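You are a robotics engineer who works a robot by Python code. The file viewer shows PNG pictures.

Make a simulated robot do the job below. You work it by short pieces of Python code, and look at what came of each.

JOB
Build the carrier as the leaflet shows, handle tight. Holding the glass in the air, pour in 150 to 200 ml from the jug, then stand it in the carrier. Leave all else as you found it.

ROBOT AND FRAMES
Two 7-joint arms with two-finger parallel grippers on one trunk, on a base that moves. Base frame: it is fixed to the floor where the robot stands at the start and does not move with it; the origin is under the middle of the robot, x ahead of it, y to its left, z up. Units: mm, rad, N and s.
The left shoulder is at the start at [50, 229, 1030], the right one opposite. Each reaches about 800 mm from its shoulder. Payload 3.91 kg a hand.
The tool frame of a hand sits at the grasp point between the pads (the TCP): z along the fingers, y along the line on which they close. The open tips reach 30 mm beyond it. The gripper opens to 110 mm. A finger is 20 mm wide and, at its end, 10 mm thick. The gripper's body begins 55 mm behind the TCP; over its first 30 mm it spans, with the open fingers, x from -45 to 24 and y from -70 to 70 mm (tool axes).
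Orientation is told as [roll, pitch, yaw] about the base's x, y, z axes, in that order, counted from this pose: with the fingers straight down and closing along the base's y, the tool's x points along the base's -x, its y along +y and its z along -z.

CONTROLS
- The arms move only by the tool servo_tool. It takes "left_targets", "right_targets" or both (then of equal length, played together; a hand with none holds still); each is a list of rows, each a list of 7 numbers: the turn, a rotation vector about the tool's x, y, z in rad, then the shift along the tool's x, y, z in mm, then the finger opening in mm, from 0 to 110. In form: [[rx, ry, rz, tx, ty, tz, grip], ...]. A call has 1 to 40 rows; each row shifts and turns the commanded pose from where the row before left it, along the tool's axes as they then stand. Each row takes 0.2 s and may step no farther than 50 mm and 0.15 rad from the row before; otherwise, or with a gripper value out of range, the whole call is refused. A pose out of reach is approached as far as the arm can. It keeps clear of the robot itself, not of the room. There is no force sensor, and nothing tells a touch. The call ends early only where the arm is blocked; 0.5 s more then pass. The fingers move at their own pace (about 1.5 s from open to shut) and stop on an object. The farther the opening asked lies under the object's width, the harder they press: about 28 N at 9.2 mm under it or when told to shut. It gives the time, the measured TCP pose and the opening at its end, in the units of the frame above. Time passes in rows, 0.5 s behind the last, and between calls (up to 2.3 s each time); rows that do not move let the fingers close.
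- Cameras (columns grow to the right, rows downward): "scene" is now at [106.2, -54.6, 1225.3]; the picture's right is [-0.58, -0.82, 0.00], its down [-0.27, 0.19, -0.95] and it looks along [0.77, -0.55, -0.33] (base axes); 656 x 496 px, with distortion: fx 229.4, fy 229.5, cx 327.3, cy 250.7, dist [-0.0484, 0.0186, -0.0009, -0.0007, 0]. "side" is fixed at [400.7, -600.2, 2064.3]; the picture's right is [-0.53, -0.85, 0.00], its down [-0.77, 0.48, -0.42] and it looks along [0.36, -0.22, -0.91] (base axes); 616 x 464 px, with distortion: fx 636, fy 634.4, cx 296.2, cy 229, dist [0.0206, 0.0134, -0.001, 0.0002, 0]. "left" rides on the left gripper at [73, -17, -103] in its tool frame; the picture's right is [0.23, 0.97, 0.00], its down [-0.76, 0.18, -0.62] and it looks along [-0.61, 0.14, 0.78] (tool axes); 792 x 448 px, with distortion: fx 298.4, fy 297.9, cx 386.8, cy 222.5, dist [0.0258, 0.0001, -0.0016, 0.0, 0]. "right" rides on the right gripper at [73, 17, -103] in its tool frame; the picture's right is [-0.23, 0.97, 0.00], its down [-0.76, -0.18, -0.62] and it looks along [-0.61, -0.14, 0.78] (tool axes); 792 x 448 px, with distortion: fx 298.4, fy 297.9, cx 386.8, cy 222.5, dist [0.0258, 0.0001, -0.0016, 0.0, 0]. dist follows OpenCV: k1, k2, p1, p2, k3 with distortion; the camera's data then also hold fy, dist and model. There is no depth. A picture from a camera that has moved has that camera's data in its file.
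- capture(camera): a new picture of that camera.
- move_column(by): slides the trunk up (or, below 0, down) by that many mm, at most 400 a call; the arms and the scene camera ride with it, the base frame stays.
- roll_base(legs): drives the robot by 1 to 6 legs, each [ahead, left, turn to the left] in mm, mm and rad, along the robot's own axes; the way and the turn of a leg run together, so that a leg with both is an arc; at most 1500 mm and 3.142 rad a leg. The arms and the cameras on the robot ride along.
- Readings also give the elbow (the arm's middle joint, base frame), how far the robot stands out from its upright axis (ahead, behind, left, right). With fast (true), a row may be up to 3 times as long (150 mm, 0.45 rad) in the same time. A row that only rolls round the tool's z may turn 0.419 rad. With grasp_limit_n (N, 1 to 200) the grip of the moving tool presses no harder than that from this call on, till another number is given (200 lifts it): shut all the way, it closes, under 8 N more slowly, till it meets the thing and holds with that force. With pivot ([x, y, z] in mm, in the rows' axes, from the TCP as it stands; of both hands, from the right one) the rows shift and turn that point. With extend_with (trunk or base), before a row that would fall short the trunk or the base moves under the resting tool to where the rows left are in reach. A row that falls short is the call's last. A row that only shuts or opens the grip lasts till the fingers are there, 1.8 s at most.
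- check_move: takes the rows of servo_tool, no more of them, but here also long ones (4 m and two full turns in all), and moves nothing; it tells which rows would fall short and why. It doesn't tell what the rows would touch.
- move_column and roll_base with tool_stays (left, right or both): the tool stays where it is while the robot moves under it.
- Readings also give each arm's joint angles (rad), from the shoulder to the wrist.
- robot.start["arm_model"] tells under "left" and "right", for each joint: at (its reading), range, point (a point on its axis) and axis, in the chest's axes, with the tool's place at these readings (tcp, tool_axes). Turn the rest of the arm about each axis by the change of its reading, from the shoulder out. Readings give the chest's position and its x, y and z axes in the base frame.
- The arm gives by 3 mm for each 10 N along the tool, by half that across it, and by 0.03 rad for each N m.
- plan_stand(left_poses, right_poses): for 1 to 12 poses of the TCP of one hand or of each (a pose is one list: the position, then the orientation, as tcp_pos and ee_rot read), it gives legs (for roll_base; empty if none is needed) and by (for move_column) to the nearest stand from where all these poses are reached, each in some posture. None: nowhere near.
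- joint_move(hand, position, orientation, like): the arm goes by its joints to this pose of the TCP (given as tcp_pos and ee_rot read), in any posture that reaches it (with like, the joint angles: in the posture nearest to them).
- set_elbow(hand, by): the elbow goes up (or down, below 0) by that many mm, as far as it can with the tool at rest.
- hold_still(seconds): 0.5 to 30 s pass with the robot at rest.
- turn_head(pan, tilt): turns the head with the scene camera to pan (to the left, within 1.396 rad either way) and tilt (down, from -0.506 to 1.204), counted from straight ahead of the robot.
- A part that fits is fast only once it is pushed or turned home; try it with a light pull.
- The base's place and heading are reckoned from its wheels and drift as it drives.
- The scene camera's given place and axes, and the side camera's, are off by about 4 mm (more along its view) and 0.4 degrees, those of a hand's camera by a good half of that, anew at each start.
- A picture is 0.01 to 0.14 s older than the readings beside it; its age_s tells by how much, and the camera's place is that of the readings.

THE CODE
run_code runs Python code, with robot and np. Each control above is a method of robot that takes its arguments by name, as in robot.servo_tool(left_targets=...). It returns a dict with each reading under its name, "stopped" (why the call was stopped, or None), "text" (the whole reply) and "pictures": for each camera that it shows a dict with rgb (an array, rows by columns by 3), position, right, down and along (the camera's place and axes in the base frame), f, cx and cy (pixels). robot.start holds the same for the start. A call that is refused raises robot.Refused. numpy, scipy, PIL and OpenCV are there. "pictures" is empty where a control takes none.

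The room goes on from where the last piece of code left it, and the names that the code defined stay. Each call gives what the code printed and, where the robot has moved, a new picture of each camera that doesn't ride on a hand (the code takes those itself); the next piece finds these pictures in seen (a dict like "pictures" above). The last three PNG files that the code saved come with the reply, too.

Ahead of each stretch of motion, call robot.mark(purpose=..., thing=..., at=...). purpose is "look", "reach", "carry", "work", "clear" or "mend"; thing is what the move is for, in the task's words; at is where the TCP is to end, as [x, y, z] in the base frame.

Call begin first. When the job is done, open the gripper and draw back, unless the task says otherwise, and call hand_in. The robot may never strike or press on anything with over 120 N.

Request:
begin()

```text
The code runs in /workdir/runs/start0.
clock: 0.0
left_tcp_pos: [480.9, -19.1, 1052.8]
left_ee_rot: [0.001, 0.001, 0.001]
left_grip_width: 110.1
left_joint angles: [1.934, 0.056, -1.405, 1.101, -1.318, 1.892, -2.023]
left_elbow: [340.3, 230.3, 1143.1]
right_tcp_pos: [333.8, -388.7, 1085.0]
right_ee_rot: [-0.001, -0.001, -0.003]
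right_grip_width: 109.8
right_joint angles: [-0.003, 2.065, 0.459, 1.813, -0.962, 1.836, -2.697]
right_elbow: [69.1, -501.6, 1186.7]
trunk travel left (down, up): [-250.0, 253.0]
robot x, y, heading: [-0.3, -2.4, 0.0]
stands out: [526.0, 295.0, 295.0, 569.0]
chest position: [-0.9, 0.4, 1029.5]
chest axes: [[1.0, 0.0, 0.0], [0.0, 1.0, 0.0], [0.0, 0.0, 1.0]]
head pan, tilt: [-0.618, 0.332]
at 0 s; pictures: scene, side
```

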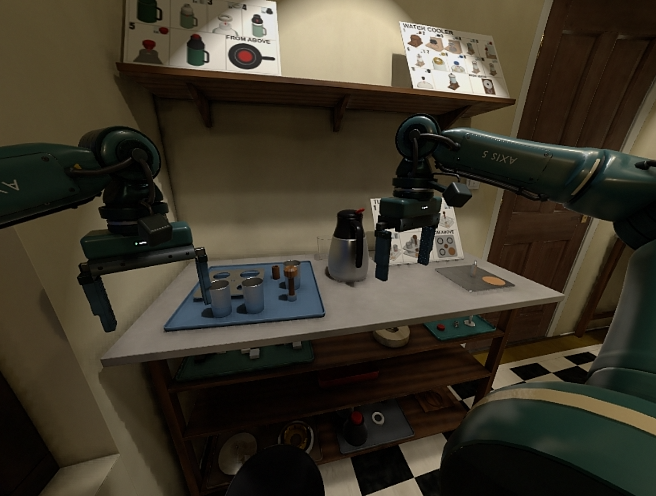

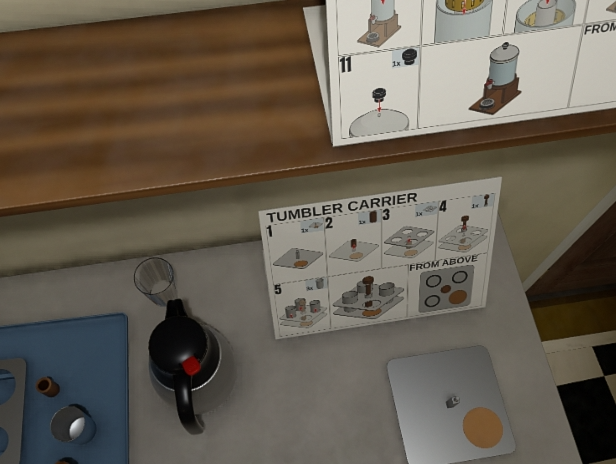

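```python
from PIL import Image
import cv2, json
print(robot.start.keys())
for k,v in robot.start.items():
    if k not in('pictures','text'): print(k, v)
P=robot.start['pictures']
for k in P: print(k,{a:b for a,b in P[k].items() if a!='rgb'})
def save(name,rgb,box=None,s=3):
    im=Image.fromarray(np.asarray(rgb).astype(np.uint8))
    if box: im=im.crop(box)
    im=im.resize((int(im.width*s),int(im.height*s)),Image.LANCZOS); im.save(name)
save('a.png',P['side']['rgb'],(250,170,510,345),5)
save('b.png',P['scene']['rgb'],(150,180,540,350),4)
```

```text
dict_keys(['stopped', 'text', 'clock', 'left_tcp_pos', 'left_ee_rot', 'left_grip_width', 'left_joint angles', 'left_elbow', 'right_tcp_pos', 'right_ee_rot', 'right_grip_width', 'right_joint angles', 'right_elbow', 'trunk travel left (down, up)', 'robot x, y, heading', 'stands out', 'chest position', 'chest axes', 'head pan, tilt', 'pictures', 'arm_model'])
stopped None
clock 0.0
left_tcp_pos [480.9, -19.1, 1052.8]
left_ee_rot [0.001, 0.001, 0.001]
left_grip_width 110.1
left_joint angles [1.934, 0.056, -1.405, 1.101, -1.318, 1.892, -2.023]
left_elbow [340.3, 230.3, 1143.1]
right_tcp_pos [333.8, -388.7, 1085.0]
right_ee_rot [-0.001, -0.001, -0.003]
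right_grip_width 109.8
right_joint angles [-0.003, 2.065, 0.459, 1.813, -0.962, 1.836, -2.697]
right_elbow [69.1, -501.6, 1186.7]
trunk travel left (down, up) [-250.0, 253.0]
robot x, y, heading [-0.3, -2.4, 0.0]
stands out [526.0, 295.0, 295.0, 569.0]
chest position [-0.9, 0.4, 1029.5]
chest axes [[1.0, 0.0, 0.0], [0.0, 1.0, 0.0], [0.0, 0.0, 1.0]]
head pan, tilt [-0.618, 0.332]
arm_model {'left': {'at': [1.93435, 0.05585, -1.40499, 1.10218, -1.31737, 1.89159, -2.02231], 'range': [[-1.15192, 2.96706], [-0.40143, 2.56563], [-2.56563, 2.56563], [0.03491, 2.51327], [-2.86234, 2.86234], [-2.00713, 2.00713], [-3.00197, 3.00197]], 'point': [[50.0, 164.6, 0.0], [50.0, 229.0, 0.0], [136.8, 234.2, 33.0], [339.1, 226.6, 113.5], [395.7, 154.6, 148.6], [480.4, -19.5, 212.9], [480.4, -19.5, 157.9]], 'axis': [[0.0, -1.0, 0.0], [-0.3556, 0.0, 0.9346], [-0.9332, -0.0558, -0.3551], [0.3593, -0.1648, -0.9185], [-0.4151, 0.8533, -0.3154], [0.8992, 0.4375, 0.0004], [-0.0005, 0.0, 1.0]], 'slides': [False, False, False, False, False, False, False], 'tcp': [480.5, -19.5, 22.9], 'tool_axes': [[-1.0, -0.0014, -0.0005], [-0.0014, 1.0, 0.0], [0.0005, 0.0, -1.0]]}, 'right': {'at': [-0.00314, 2.06438, 0.45937, 1.81252, -0.96098, 1.83678, -2.69636], 'range': [[-1.15192, 2.96706], [-0.40143, 2.56563], [-2.56563, 2.56563], [0.03491, 2.51327], [-2.86234, 2.86234], [-2.00713, 2.00713], [-3.00197, 3.00197]], 'point': [[50.0, -164.6, 0.0], [50.0, -229.0, 0.0], [50.1, -310.9, 44.1], [68.4, -497.8, 154.6], [156.4, -474.1, 190.9], [334.1, -389.4, 244.6], [334.1, -389.4, 189.6]], 'axis': [[0.0, -1.0, 0.0], [-1.0, 0.0, 0.0032], [0.0015, -0.8806, 0.4738], [-0.4409, 0.4247, 0.7907], [0.8711, 0.4149, 0.2629], [-0.4299, 0.9029, -0.0004], [0.0002, -0.0004, -1.0]], 'slides': [False, False, False, False, False, False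, False], 'tcp': [334.1, -389.5, 54.6], 'tool_axes': [[-1.0, 0.0009, -0.0002], [0.0009, 1.0, -0.0004], [0.0002, -0.0004, -1.0]]}}
scene {'position': array([ 106.2,  -54.6, 1225.3]), 'right': array([-0.5787, -0.8155,  0.    ]), 'down': array([-0.2653,  0.1883, -0.9456]), 'along': array([ 0.7712, -0.5472, -0.3253]), 'f': 229.4, 'cx': 327.3, 'cy': 250.7, 'fy': 229.5, 'dist': array([-0.0484,  0.0186, -0.0009, -0.0007,  0.    ]), 'model': 'radial', 'age_s': 0.053}
right {'position': array([ 261.3, -371.2, 1186.5]), 'right': array([ 2.293e-01,  9.733e-01, -3.000e-04]), 'down': array([ 0.7619, -0.1792,  0.6223]), 'along': array([ 0.6056, -0.1429, -0.7828]), 'f': 298.4, 'cx': 386.8, 'cy': 222.5, 'fy': 297.9, 'dist': array([ 0.0258,  0.0001, -0.0016,  0.    ,  0.    ]), 'model': 'radial', 'age_s': 0.026}
left {'position': array([ 408.5,  -36. , 1154.5]), 'right': array([-0.2289,  0.9734, -0.0013]), 'down': array([0.7607, 0.1796, 0.6239]), 'along': array([ 0.6075,  0.1419, -0.7816]), 'f': 298.4, 'cx': 386.8, 'cy': 222.5, 'fy': 297.9, 'dist': array([ 0.0258,  0.0001, -0.0016,  0.    ,  0.    ]), 'model': 'radial', 'age_s': 0.045}
side {'position': array([ 400.7, -600.2, 2064.3]), 'right': array([-0.5301, -0.848 ,  0.    ]), 'down': array([-0.7693,  0.4809, -0.4205]), 'along': array([ 0.3566, -0.2229, -0.9073]), 'f': 636.0, 'cx': 296.2, 'cy': 229.0, 'fy': 634.4, 'dist': array([ 0.0206,  0.0134, -0.001 ,  0.0002,  0.    ]), 'model': 'radial', 'age_s': 0.039}
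at 0 s; pictures: a.png, b.png
```

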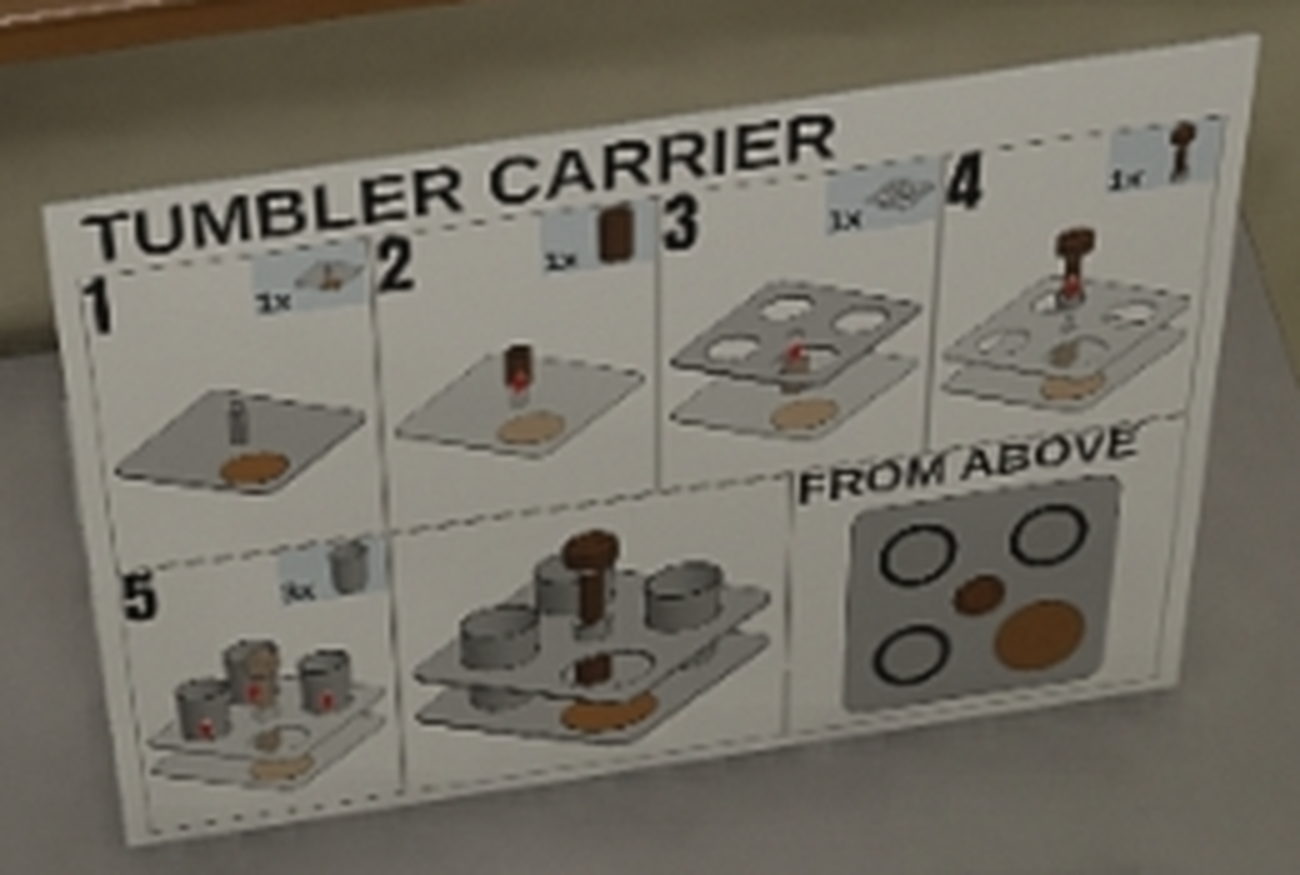

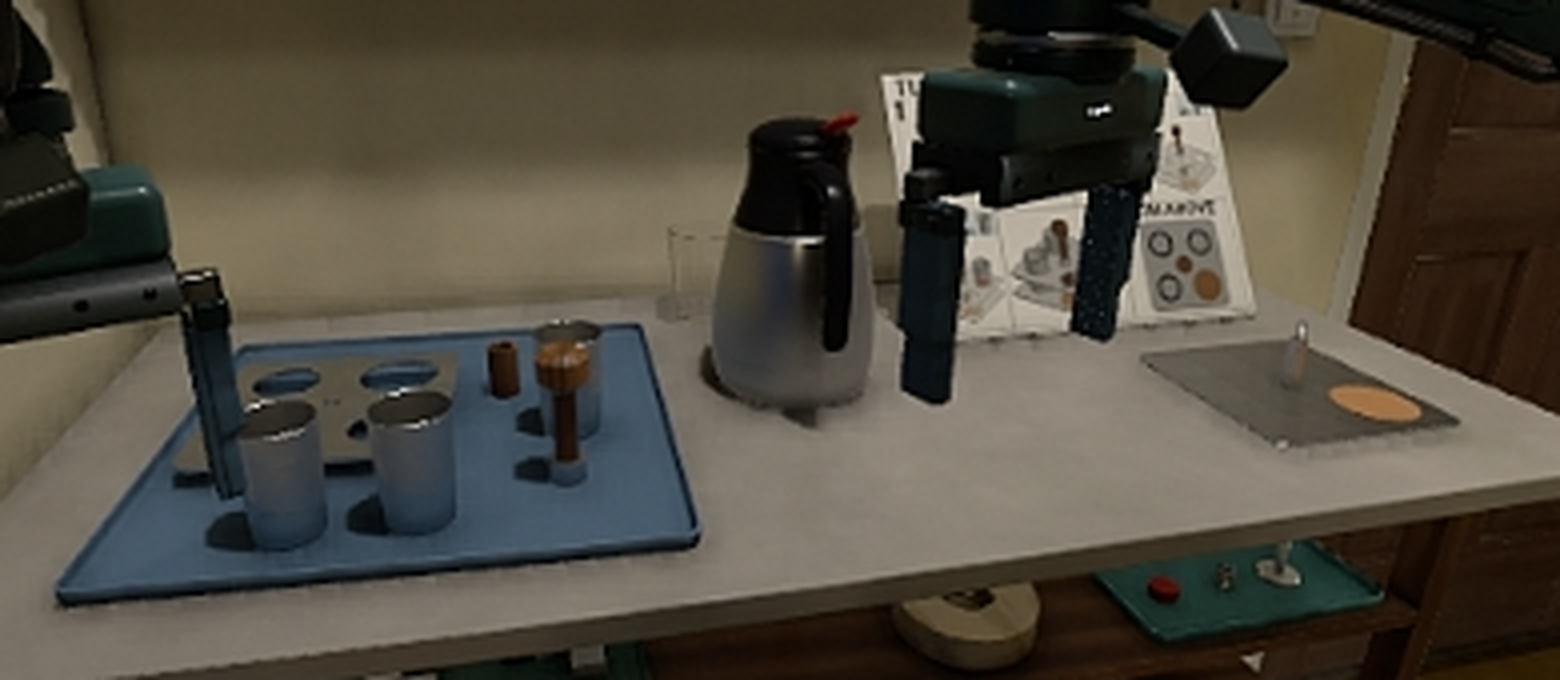

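```python
save('a.png',P['left']['rgb'],None,2)
save('b.png',P['right']['rgb'],None,2)
save('c.png',P['side']['rgb'],(0,230,260,464),5)
```

```text
at 0 s; pictures: a.png, b.png, c.png
```

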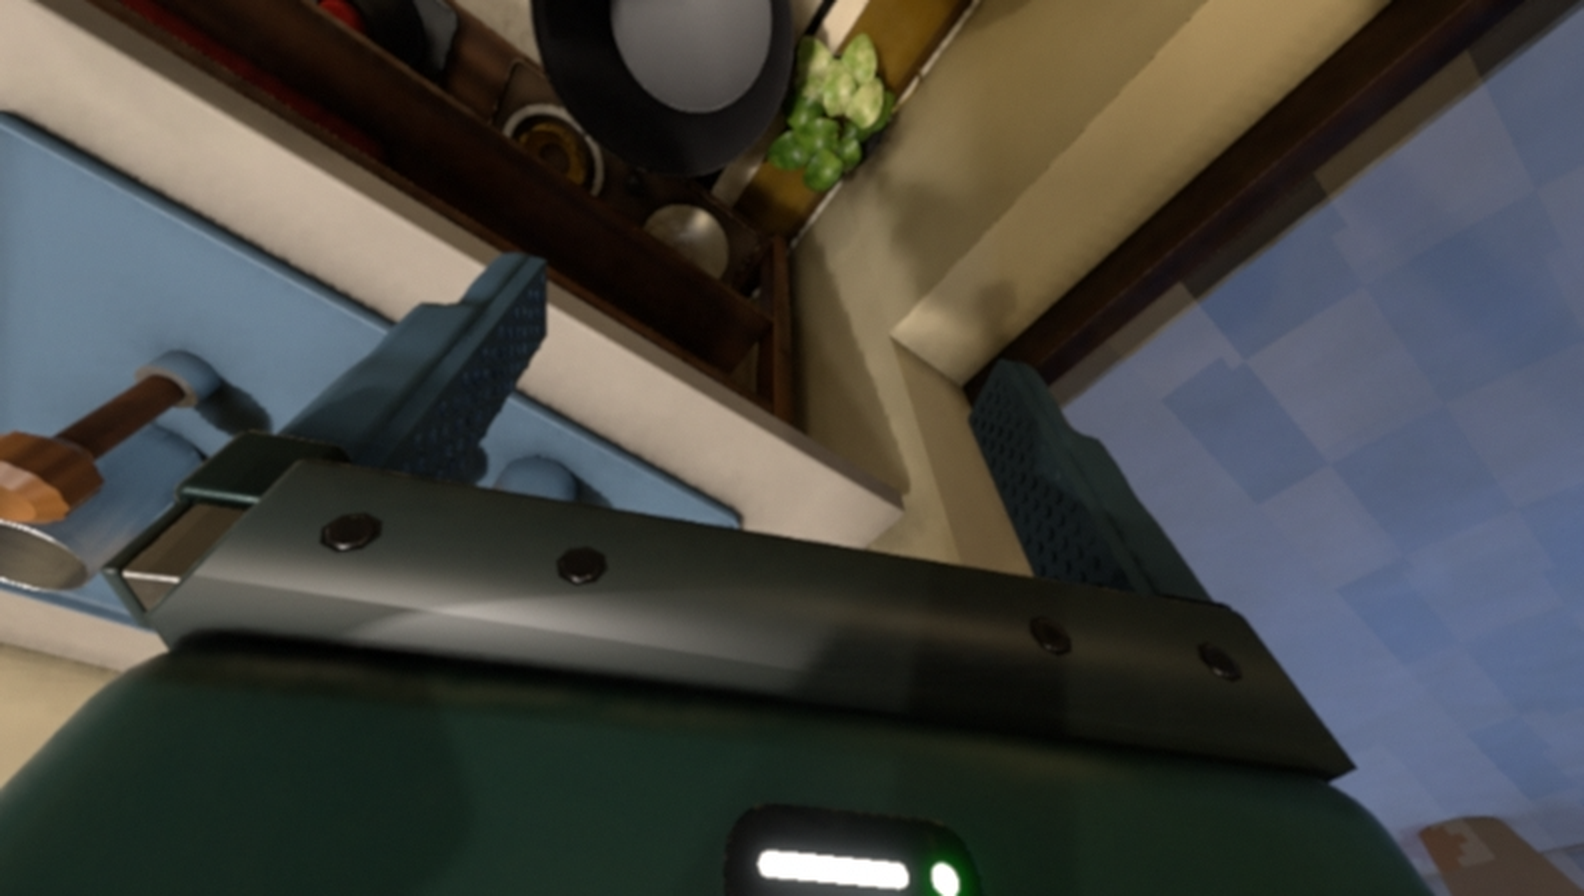

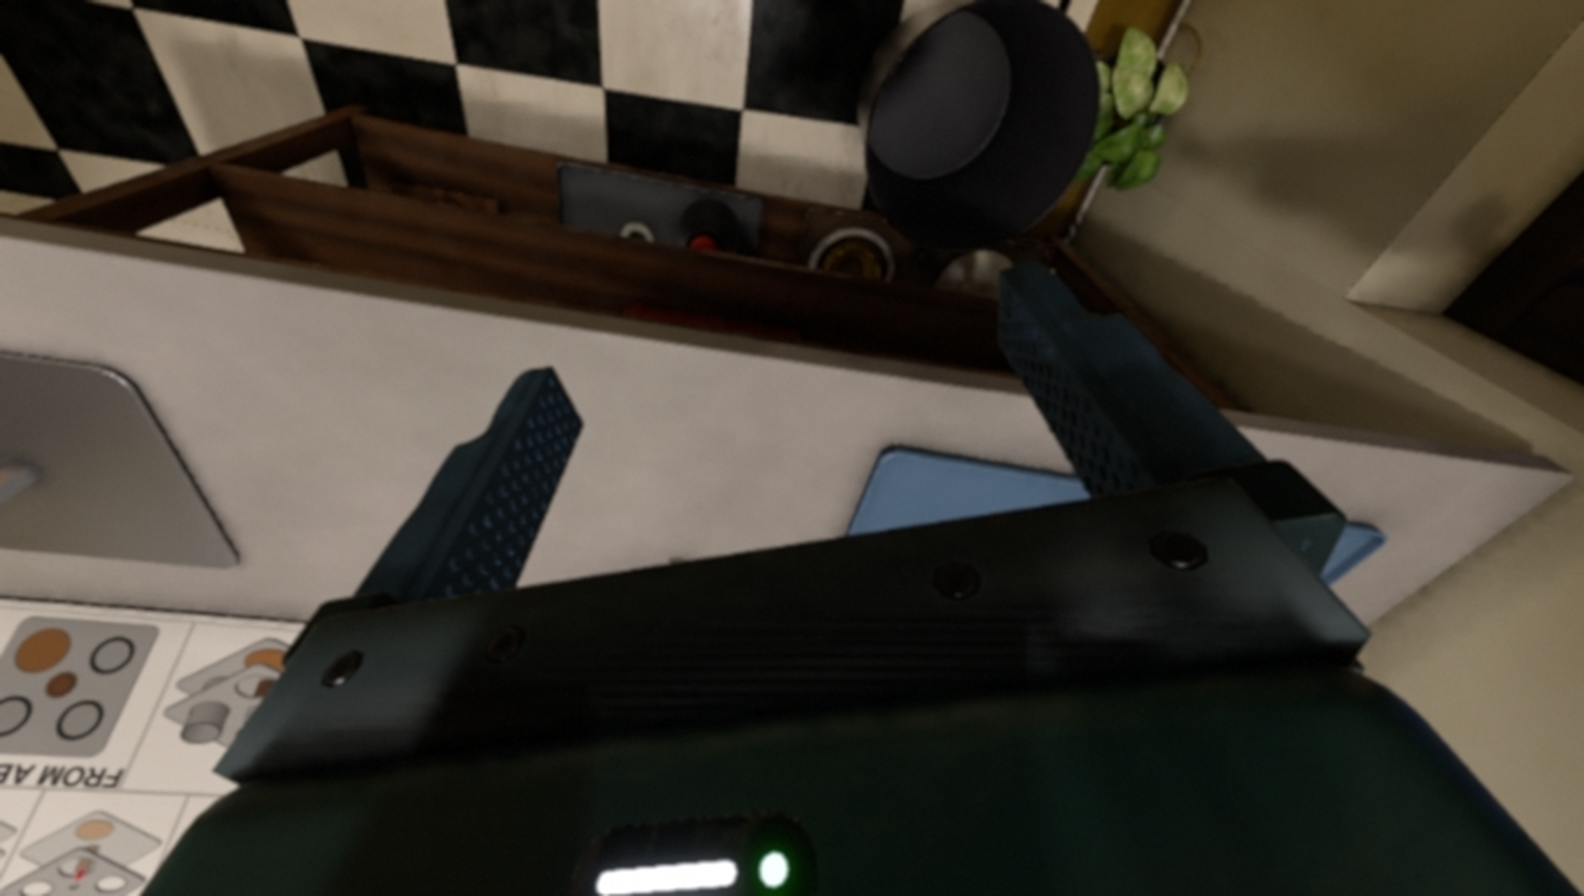

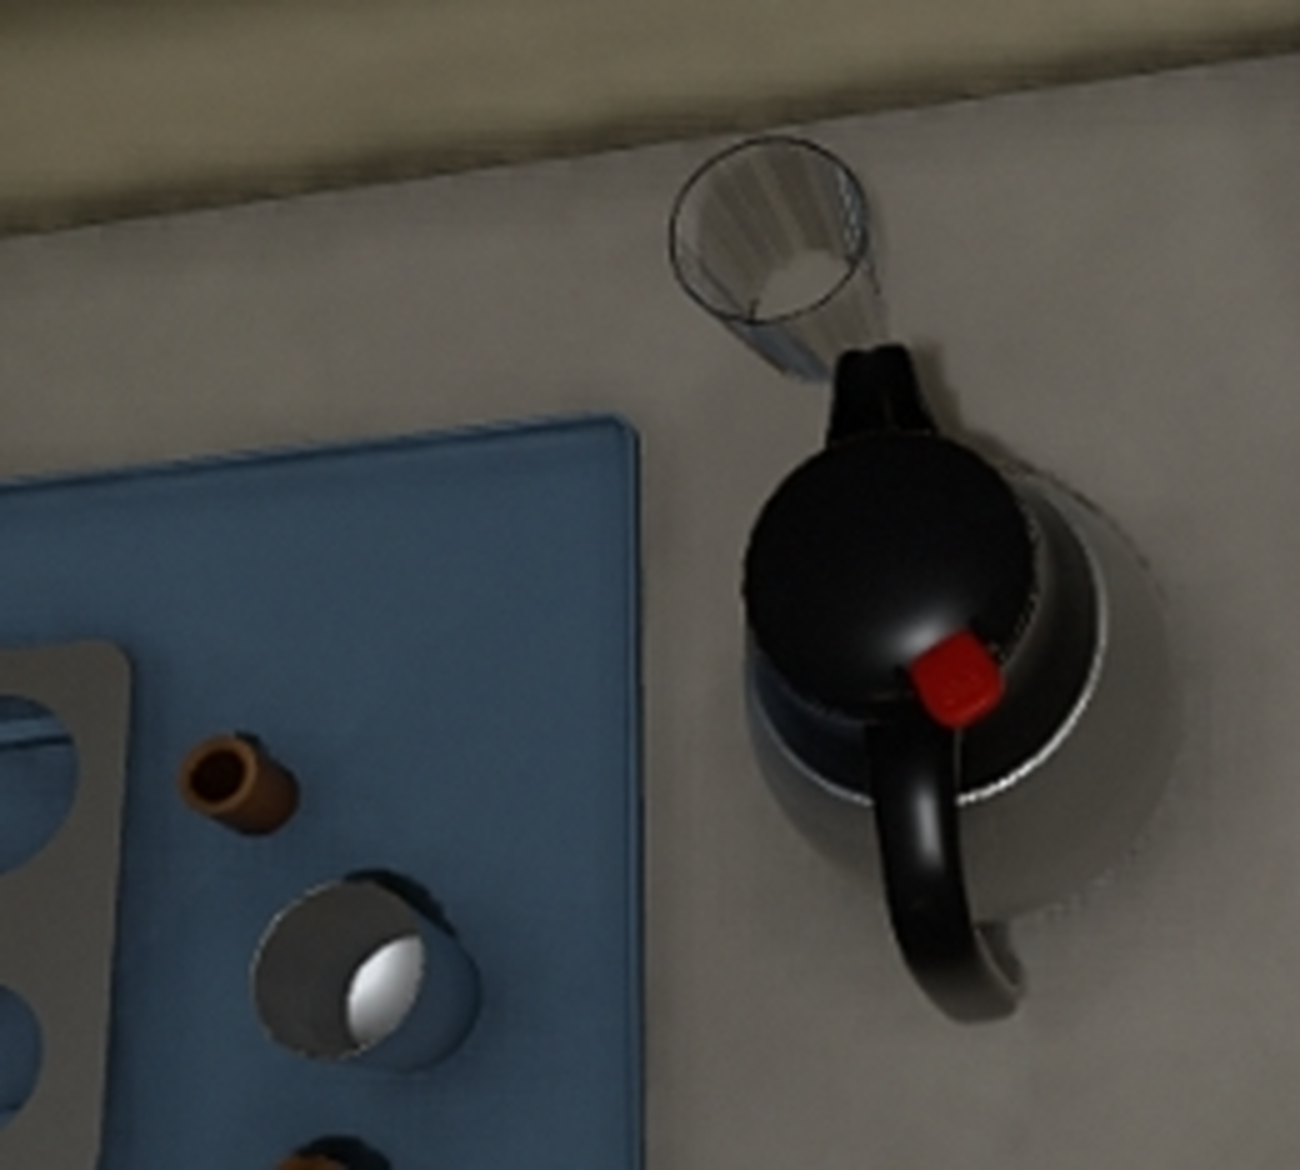

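```python
from scipy.spatial.transform import Rotation as Rot
from scipy.optimize import least_squares
def K(c): return np.array([[c['f'],0,c['cx']],[0,c.get('fy',c['f']),c['cy']],[0,0,1.]])
def CR(c):
    R=np.array([c['right'],c['down'],c['along']],float); U,S,Vt=np.linalg.svd(R); return U@Vt
def ray(c,uv):
    p=cv2.undistortPointsIter(np.array(uv,float).reshape(-1,1,2),K(c),np.array(c['dist'],float),None,None,(3,100,1e-9)).reshape(-1,2)
    d=np.c_[p,np.ones(len(p))]@CR(c); d/=np.linalg.norm(d,axis=1)[:,None]
    return d[0] if np.ndim(uv)==1 else d
def proj(c,X):
    X=np.array(X,float); Y=(X.reshape(-1,3)-c['position'])@CR(c).T
    p,_=cv2.projectPoints(Y,np.zeros(3),np.zeros(3),K(c),np.array(c['dist'],float)); p=p.reshape(-1,2)
    return p[0] if X.ndim==1 else p
def onz(c,uv,z):
    d=ray(c,uv); o=np.array(c['position'])
    if d.ndim==1: return o+d*(z-o[2])/d[2]
    return o+d*((z-o[2])/d[:,2])[:,None]
def tri(*obs):
    A=np.zeros((3,3));b=np.zeros(3)
    for c,uv in obs:
        d=ray(c,uv);M=np.eye(3)-np.outer(d,d);A+=M;b+=M@c['position']
    X=np.linalg.solve(A,b)
    return X.round(1),[np.round(proj(c,X)-uv,1) for c,uv in obs]
from PIL import ImageDraw
def zoom(name,c,box,s=5,pts=None,gain=1.0,gamma=1.0,grid=None,lines=None):
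    a=np.asarray(c['rgb']).astype(float)
    a=np.clip(255*(a/255*gain)**gamma,0,255).astype(np.uint8)
    im=Image.fromarray(a).crop(box); im=im.resize((int(im.width*s),int(im.height*s)),Image.BICUBIC)
    d=ImageDraw.Draw(im)
    T=lambda u,v:((u+.5-box[0])*s,(v+.5-box[1])*s)
    g=grid or (10 if s>=5 else 20 if s>=2.5 else 50)
    for u in range((box[0]//g+1)*g,box[2],g):
        x,_=T(u,0); d.line([x,0,x,8],fill=(255,255,0)); d.text((x+2,8),str(u),fill=(255,255,0))
    for v in range((box[1]//g+1)*g,box[3],g):
        _,y=T(0,v); d.line([0,y,8,y],fill=(255,255,0)); d.text((10,y-5),str(v),fill=(255,255,0))
    if pts is not None:
        for u,v in np.array(pts).reshape(-1,2):
            x,y=T(u,v); d.ellipse([x-1.5,y-1.5,x+1.5,y+1.5],fill=(0,255,0))
    if lines is not None:
        for L in lines:
            d.line([T(u,v) for u,v in L],fill=(0,255,0))
    im.save(name)
S0=P['scene'];D0=P['side']
zoom('a.png',S0,(300,195,400,295),12,gamma=0.6)
zoom('b.png',S0,(155,245,335,340),8,gamma=0.8)
zoom('c.png',D0,(370,330,530,464),8,gamma=0.8)
```

```text
at 0 s; pictures: a.png, b.png, c.png
```

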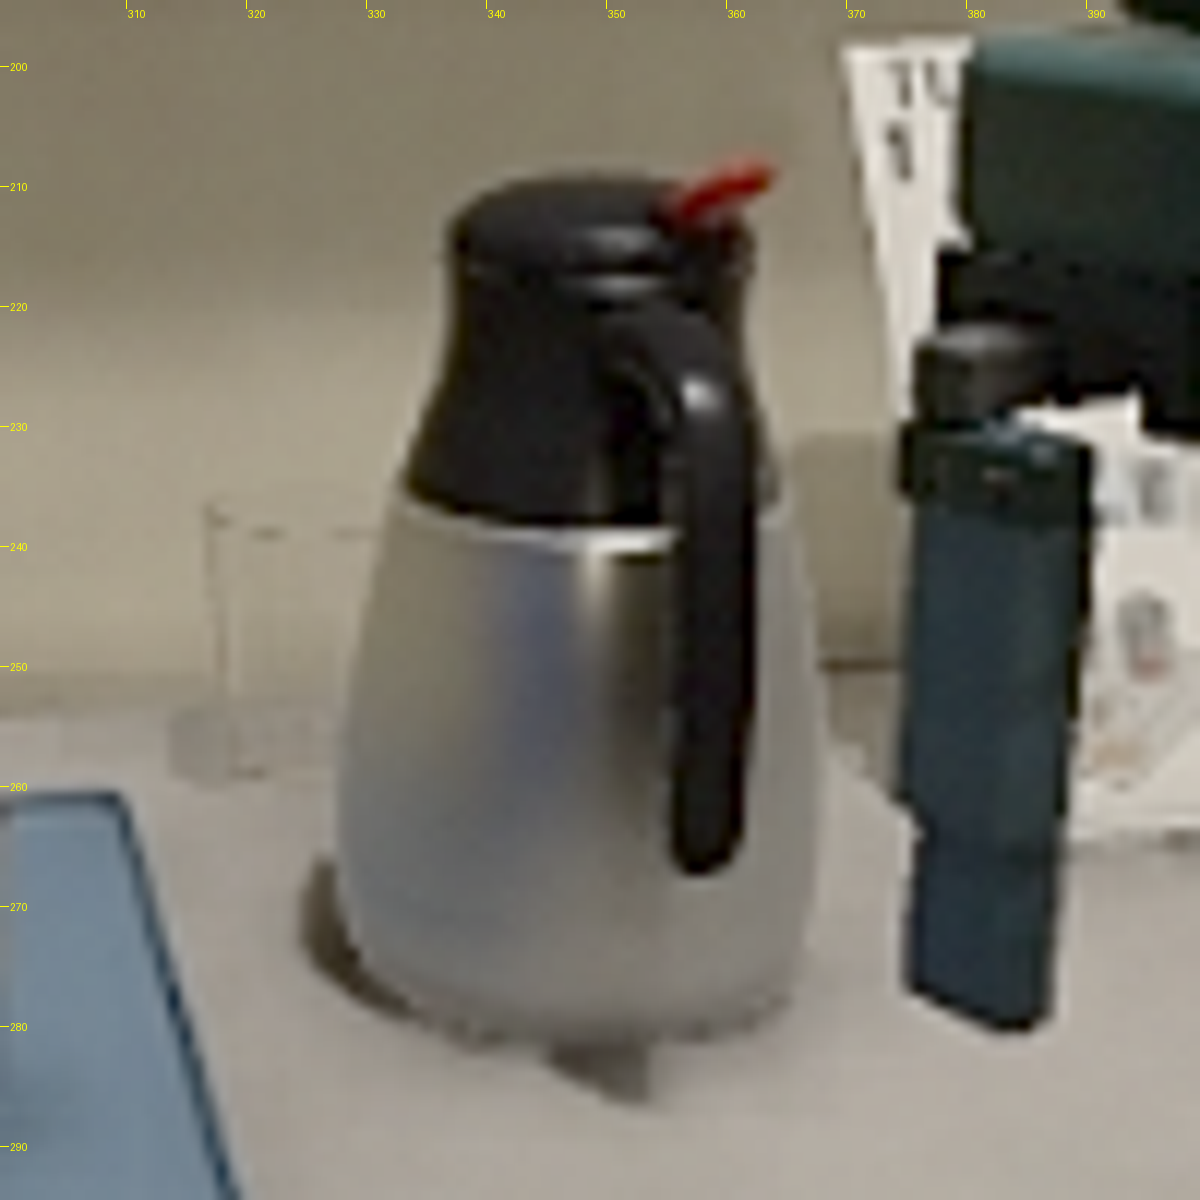

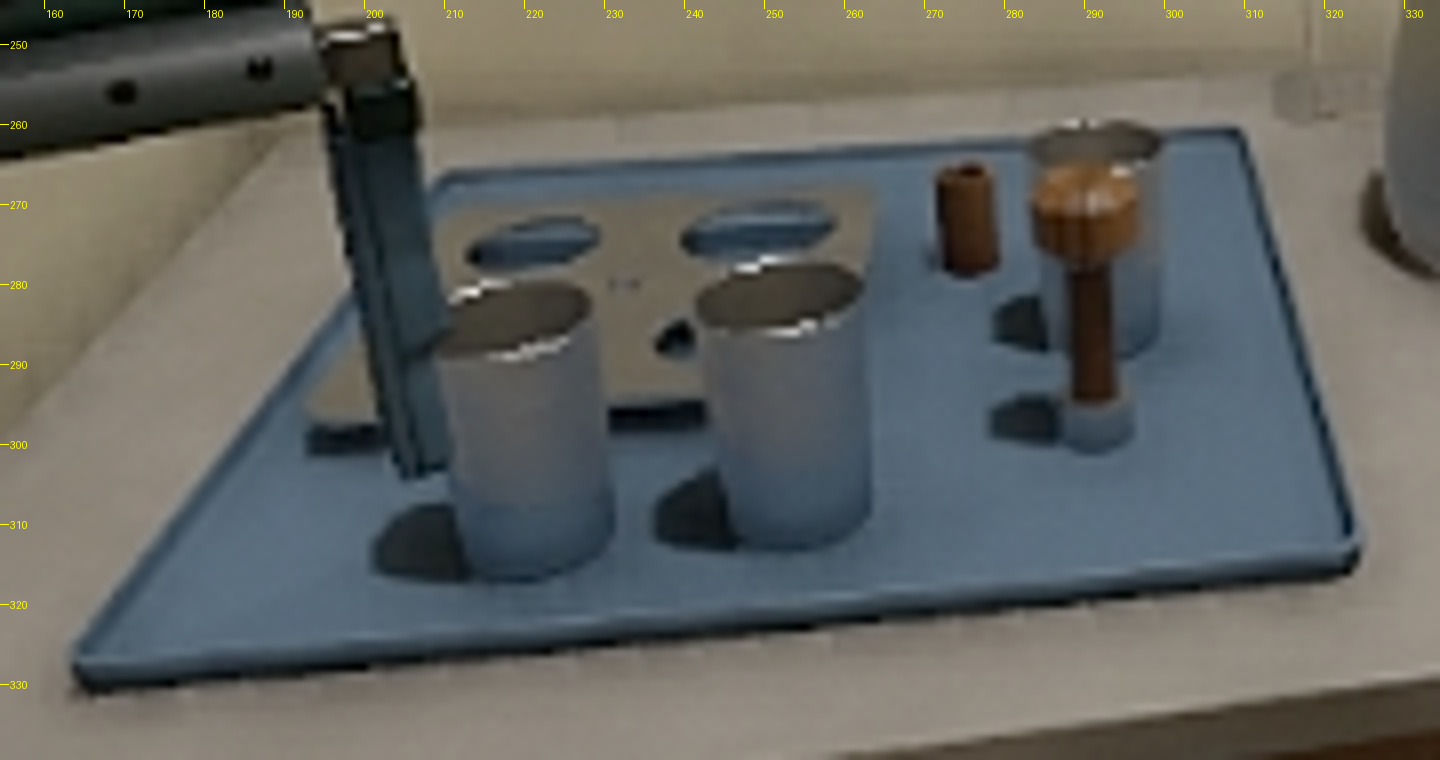

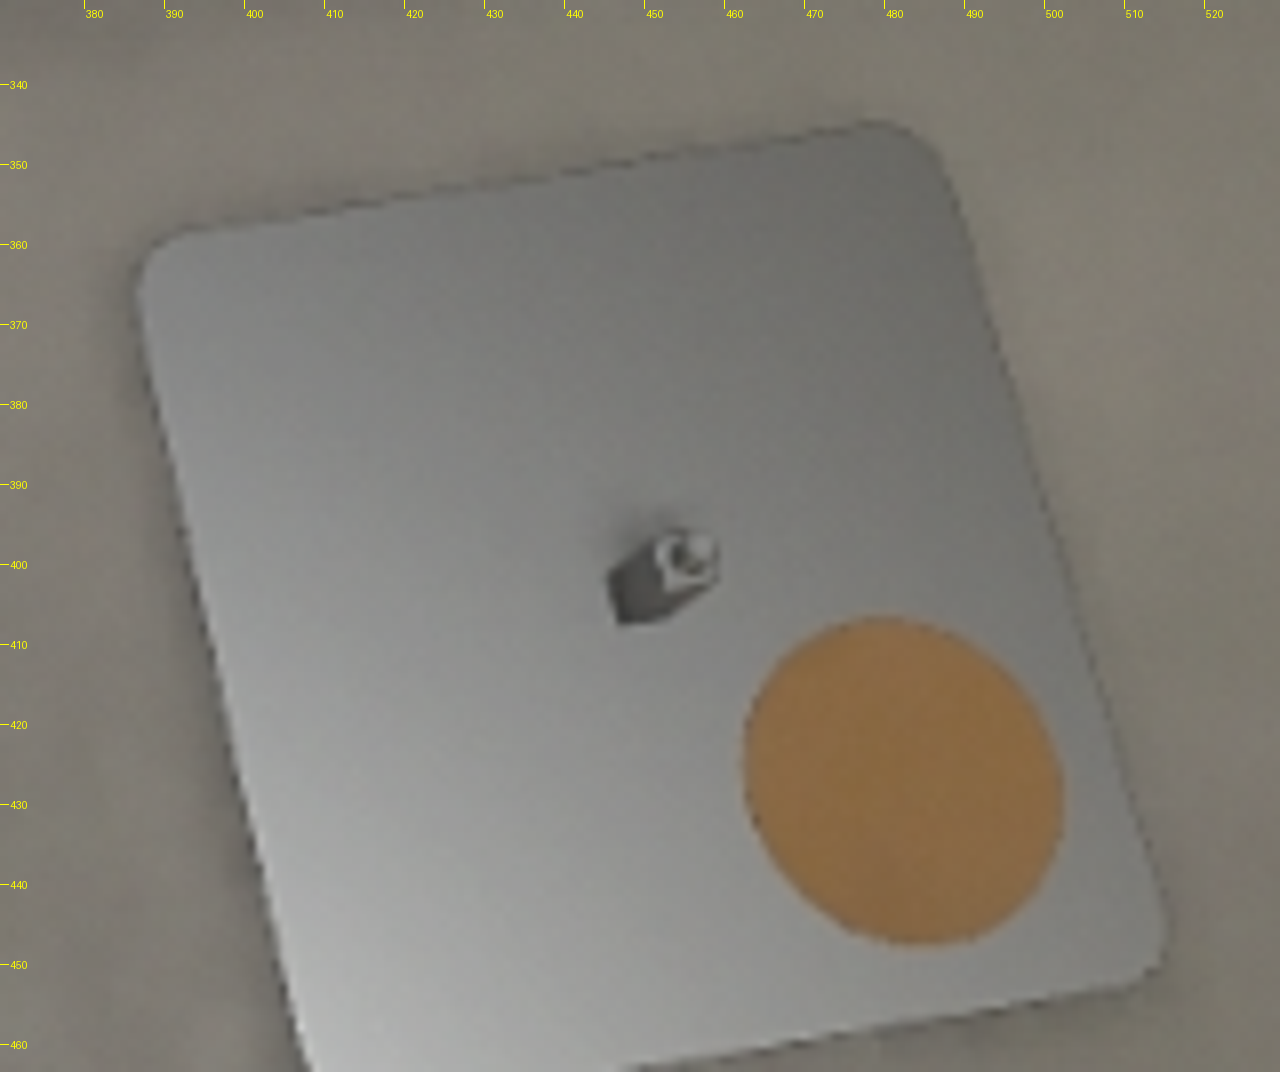

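```python
zoom('a.png',S0,(425,245,530,300),12,gamma=0.8)
zoom('b.png',D0,(130,245,240,445),6,gamma=0.5)
zoom('c.png',D0,(0,300,140,464),7,gamma=0.7)
print('cork',tri((S0,(493.5,280.5)),(D0,(482.3,427))))
print('post top',tri((S0,(475,260)),(D0,(455.3,399))))
print('spacer top',tri((S0,(275.2,266)),(D0,(43.8,384.5))))
print('tray corner',tri((S0,(309.3,260.8)),(D0,(126,314))))
print('red',tri((S0,(360,210.5)),(D0,(191,366))))
print('tumbler3 rim',tri((S0,(291.6,262.5)),(D0,(67,424))))
```

```text
cork (array([ 356.7, -973. ,  857.2]), [array([-0.2, -0. ]), array([0.3, 0.2])])
post top (array([ 421. , -942.5,  923.8]), [array([-0.2, -0. ]), array([0.3, 0.2])])
spacer top (array([ 832.5, -339. ,  907.6]), [array([-0.5, -0.2]), array([1.2, 0. ])])
tray corner (array([ 890.7, -516.4,  868.2]), [array([-0.2, -0.1]), array([0.5, 0.1])])
red (array([ 666.1, -581.8, 1104.9]), [array([-0.8, -0.2]), array([1.7, 0.5])])
tumbler3 rim (array([ 734.1, -356.2,  949.6]), [array([-0.7, -0.2]), array([1.5, 0.1])])
at 0 s; pictures: a.png, b.png, c.png
```

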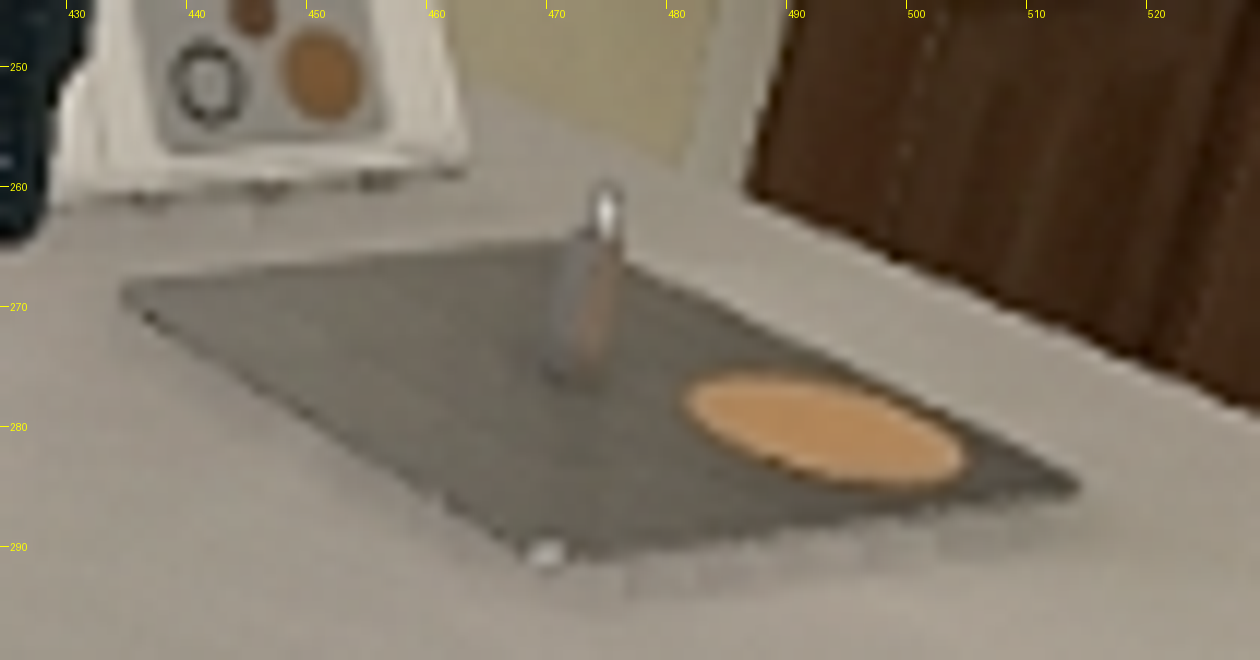

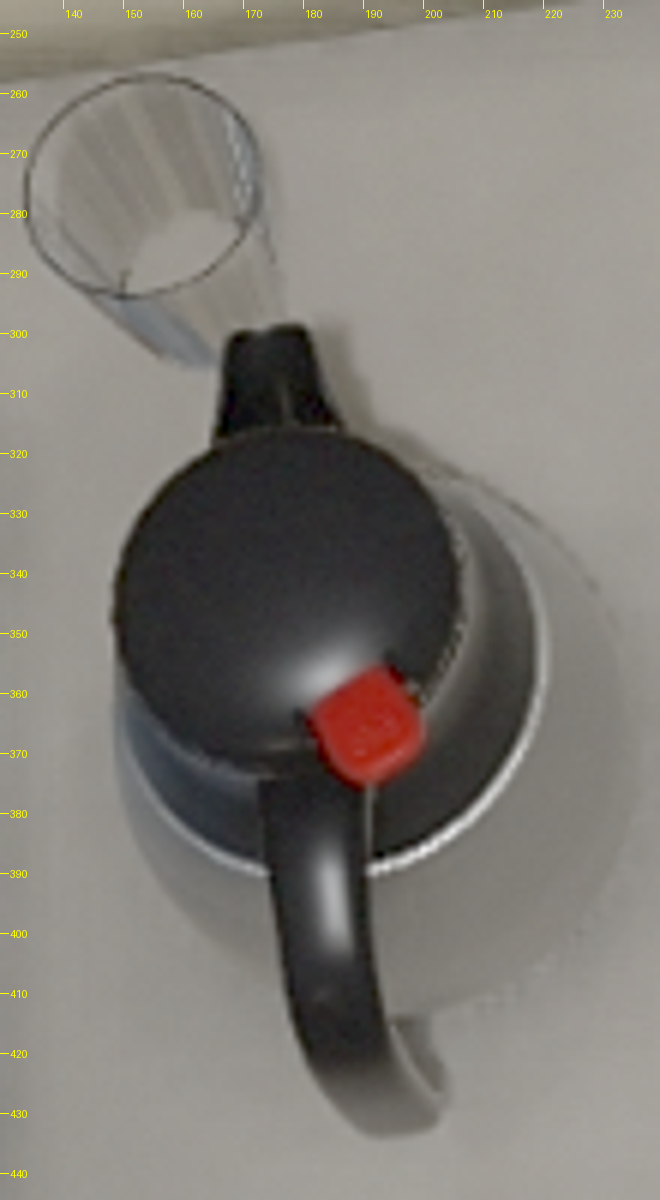

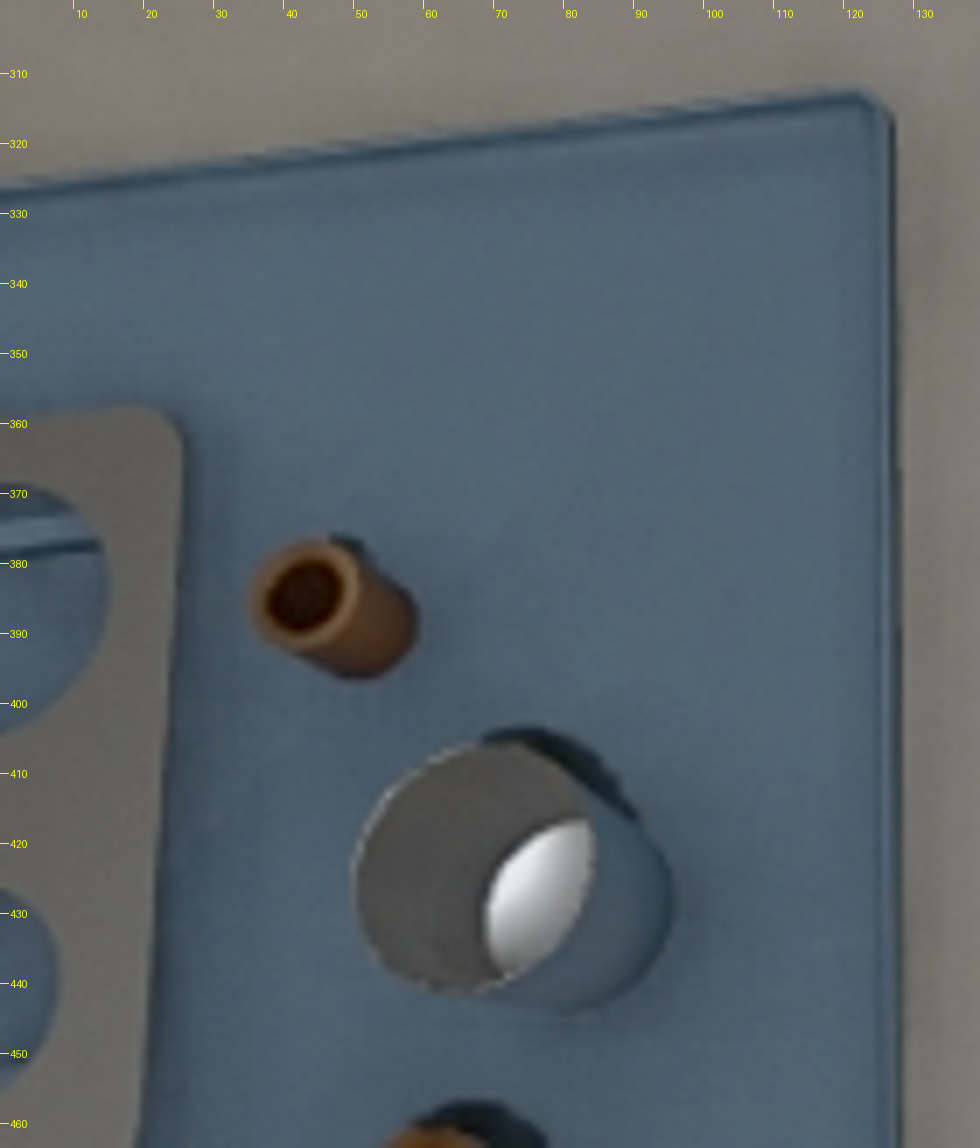

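```python
ZT=852
for n,uv in dict(FL=(101,360),FR=(565,295),BL=(190,261),trayFL=(164,329),trayFR=(324,313),trayBL=(209,266.5),jug=(348.5,274),handle=(291.5,298.5),t1=(221.5,312),t2=(254.3,308.5)).items():
    print(n,onz(S0,uv,ZT).round())
for n,uv in dict(back1=(0,278),back2=(260,241),r1=(503,226),r2=(580,440),leafL=(276,338),leafR=(486,307),glass=(163,292),shelf1=(0,208)).items():
    print(n,onz(D0,uv,ZT).round())
def topmap(c,z,ctr,ang,w,h,s=1.0):
    # ang: direction of image 'up' in base; 
    u=np.array([np.cos(ang),np.sin(ang)]); r=np.array([u[1],-u[0]])
    xs,ys=np.meshgrid((np.arange(int(w*s))+.5)/s-w/2,h/2-(np.arange(int(h*s))+.5)/s)
    X=np.stack([ctr[0]+xs*r[0]+ys*u[0],ctr[1]+xs*r[1]+ys*u[1],np.full_like(xs,z)],-1)
    p=proj(c,X.reshape(-1,3)).reshape(xs.shape+(2,)).astype(np.float32)
    return cv2.remap(np.asarray(c['rgb']).astype(np.uint8),p[...,0],p[...,1],cv2.INTER_CUBIC)
Image.fromarray(topmap(S0,ZT,(500,-400),0,1800,1400,0.7)).save('a.png')
zoom('b.png',S0,(100,0,300,110),7,gamma=0.9)
zoom('c.png',S0,(100,320,520,496),3.5,gamma=0.5)
```

```text
FL [686. 122. 852.]
FR [  177. -1058.   852.]
BL [1230.  -99.  852.]
trayFL [732.   9. 852.]
trayFR [ 559. -365.  852.]
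trayBL [1112. -158.  852.]
jug [ 718. -589.  852.]
handle [ 682. -326.  852.]
t1 [ 729. -129.  852.]
t2 [ 693. -212.  852.]
back1 [1101. -333.  852.]
back2 [ 894. -819.  852.]
r1 [  653. -1270.   852.]
r2 [  247. -1110.   852.]
leafL [ 699. -740.  852.]
leafR [  533. -1127.   852.]
glass [ 900. -597.  852.]
shelf1 [1252. -391.  852.]
at 0 s; pictures: a.png, b.png, c.png
```

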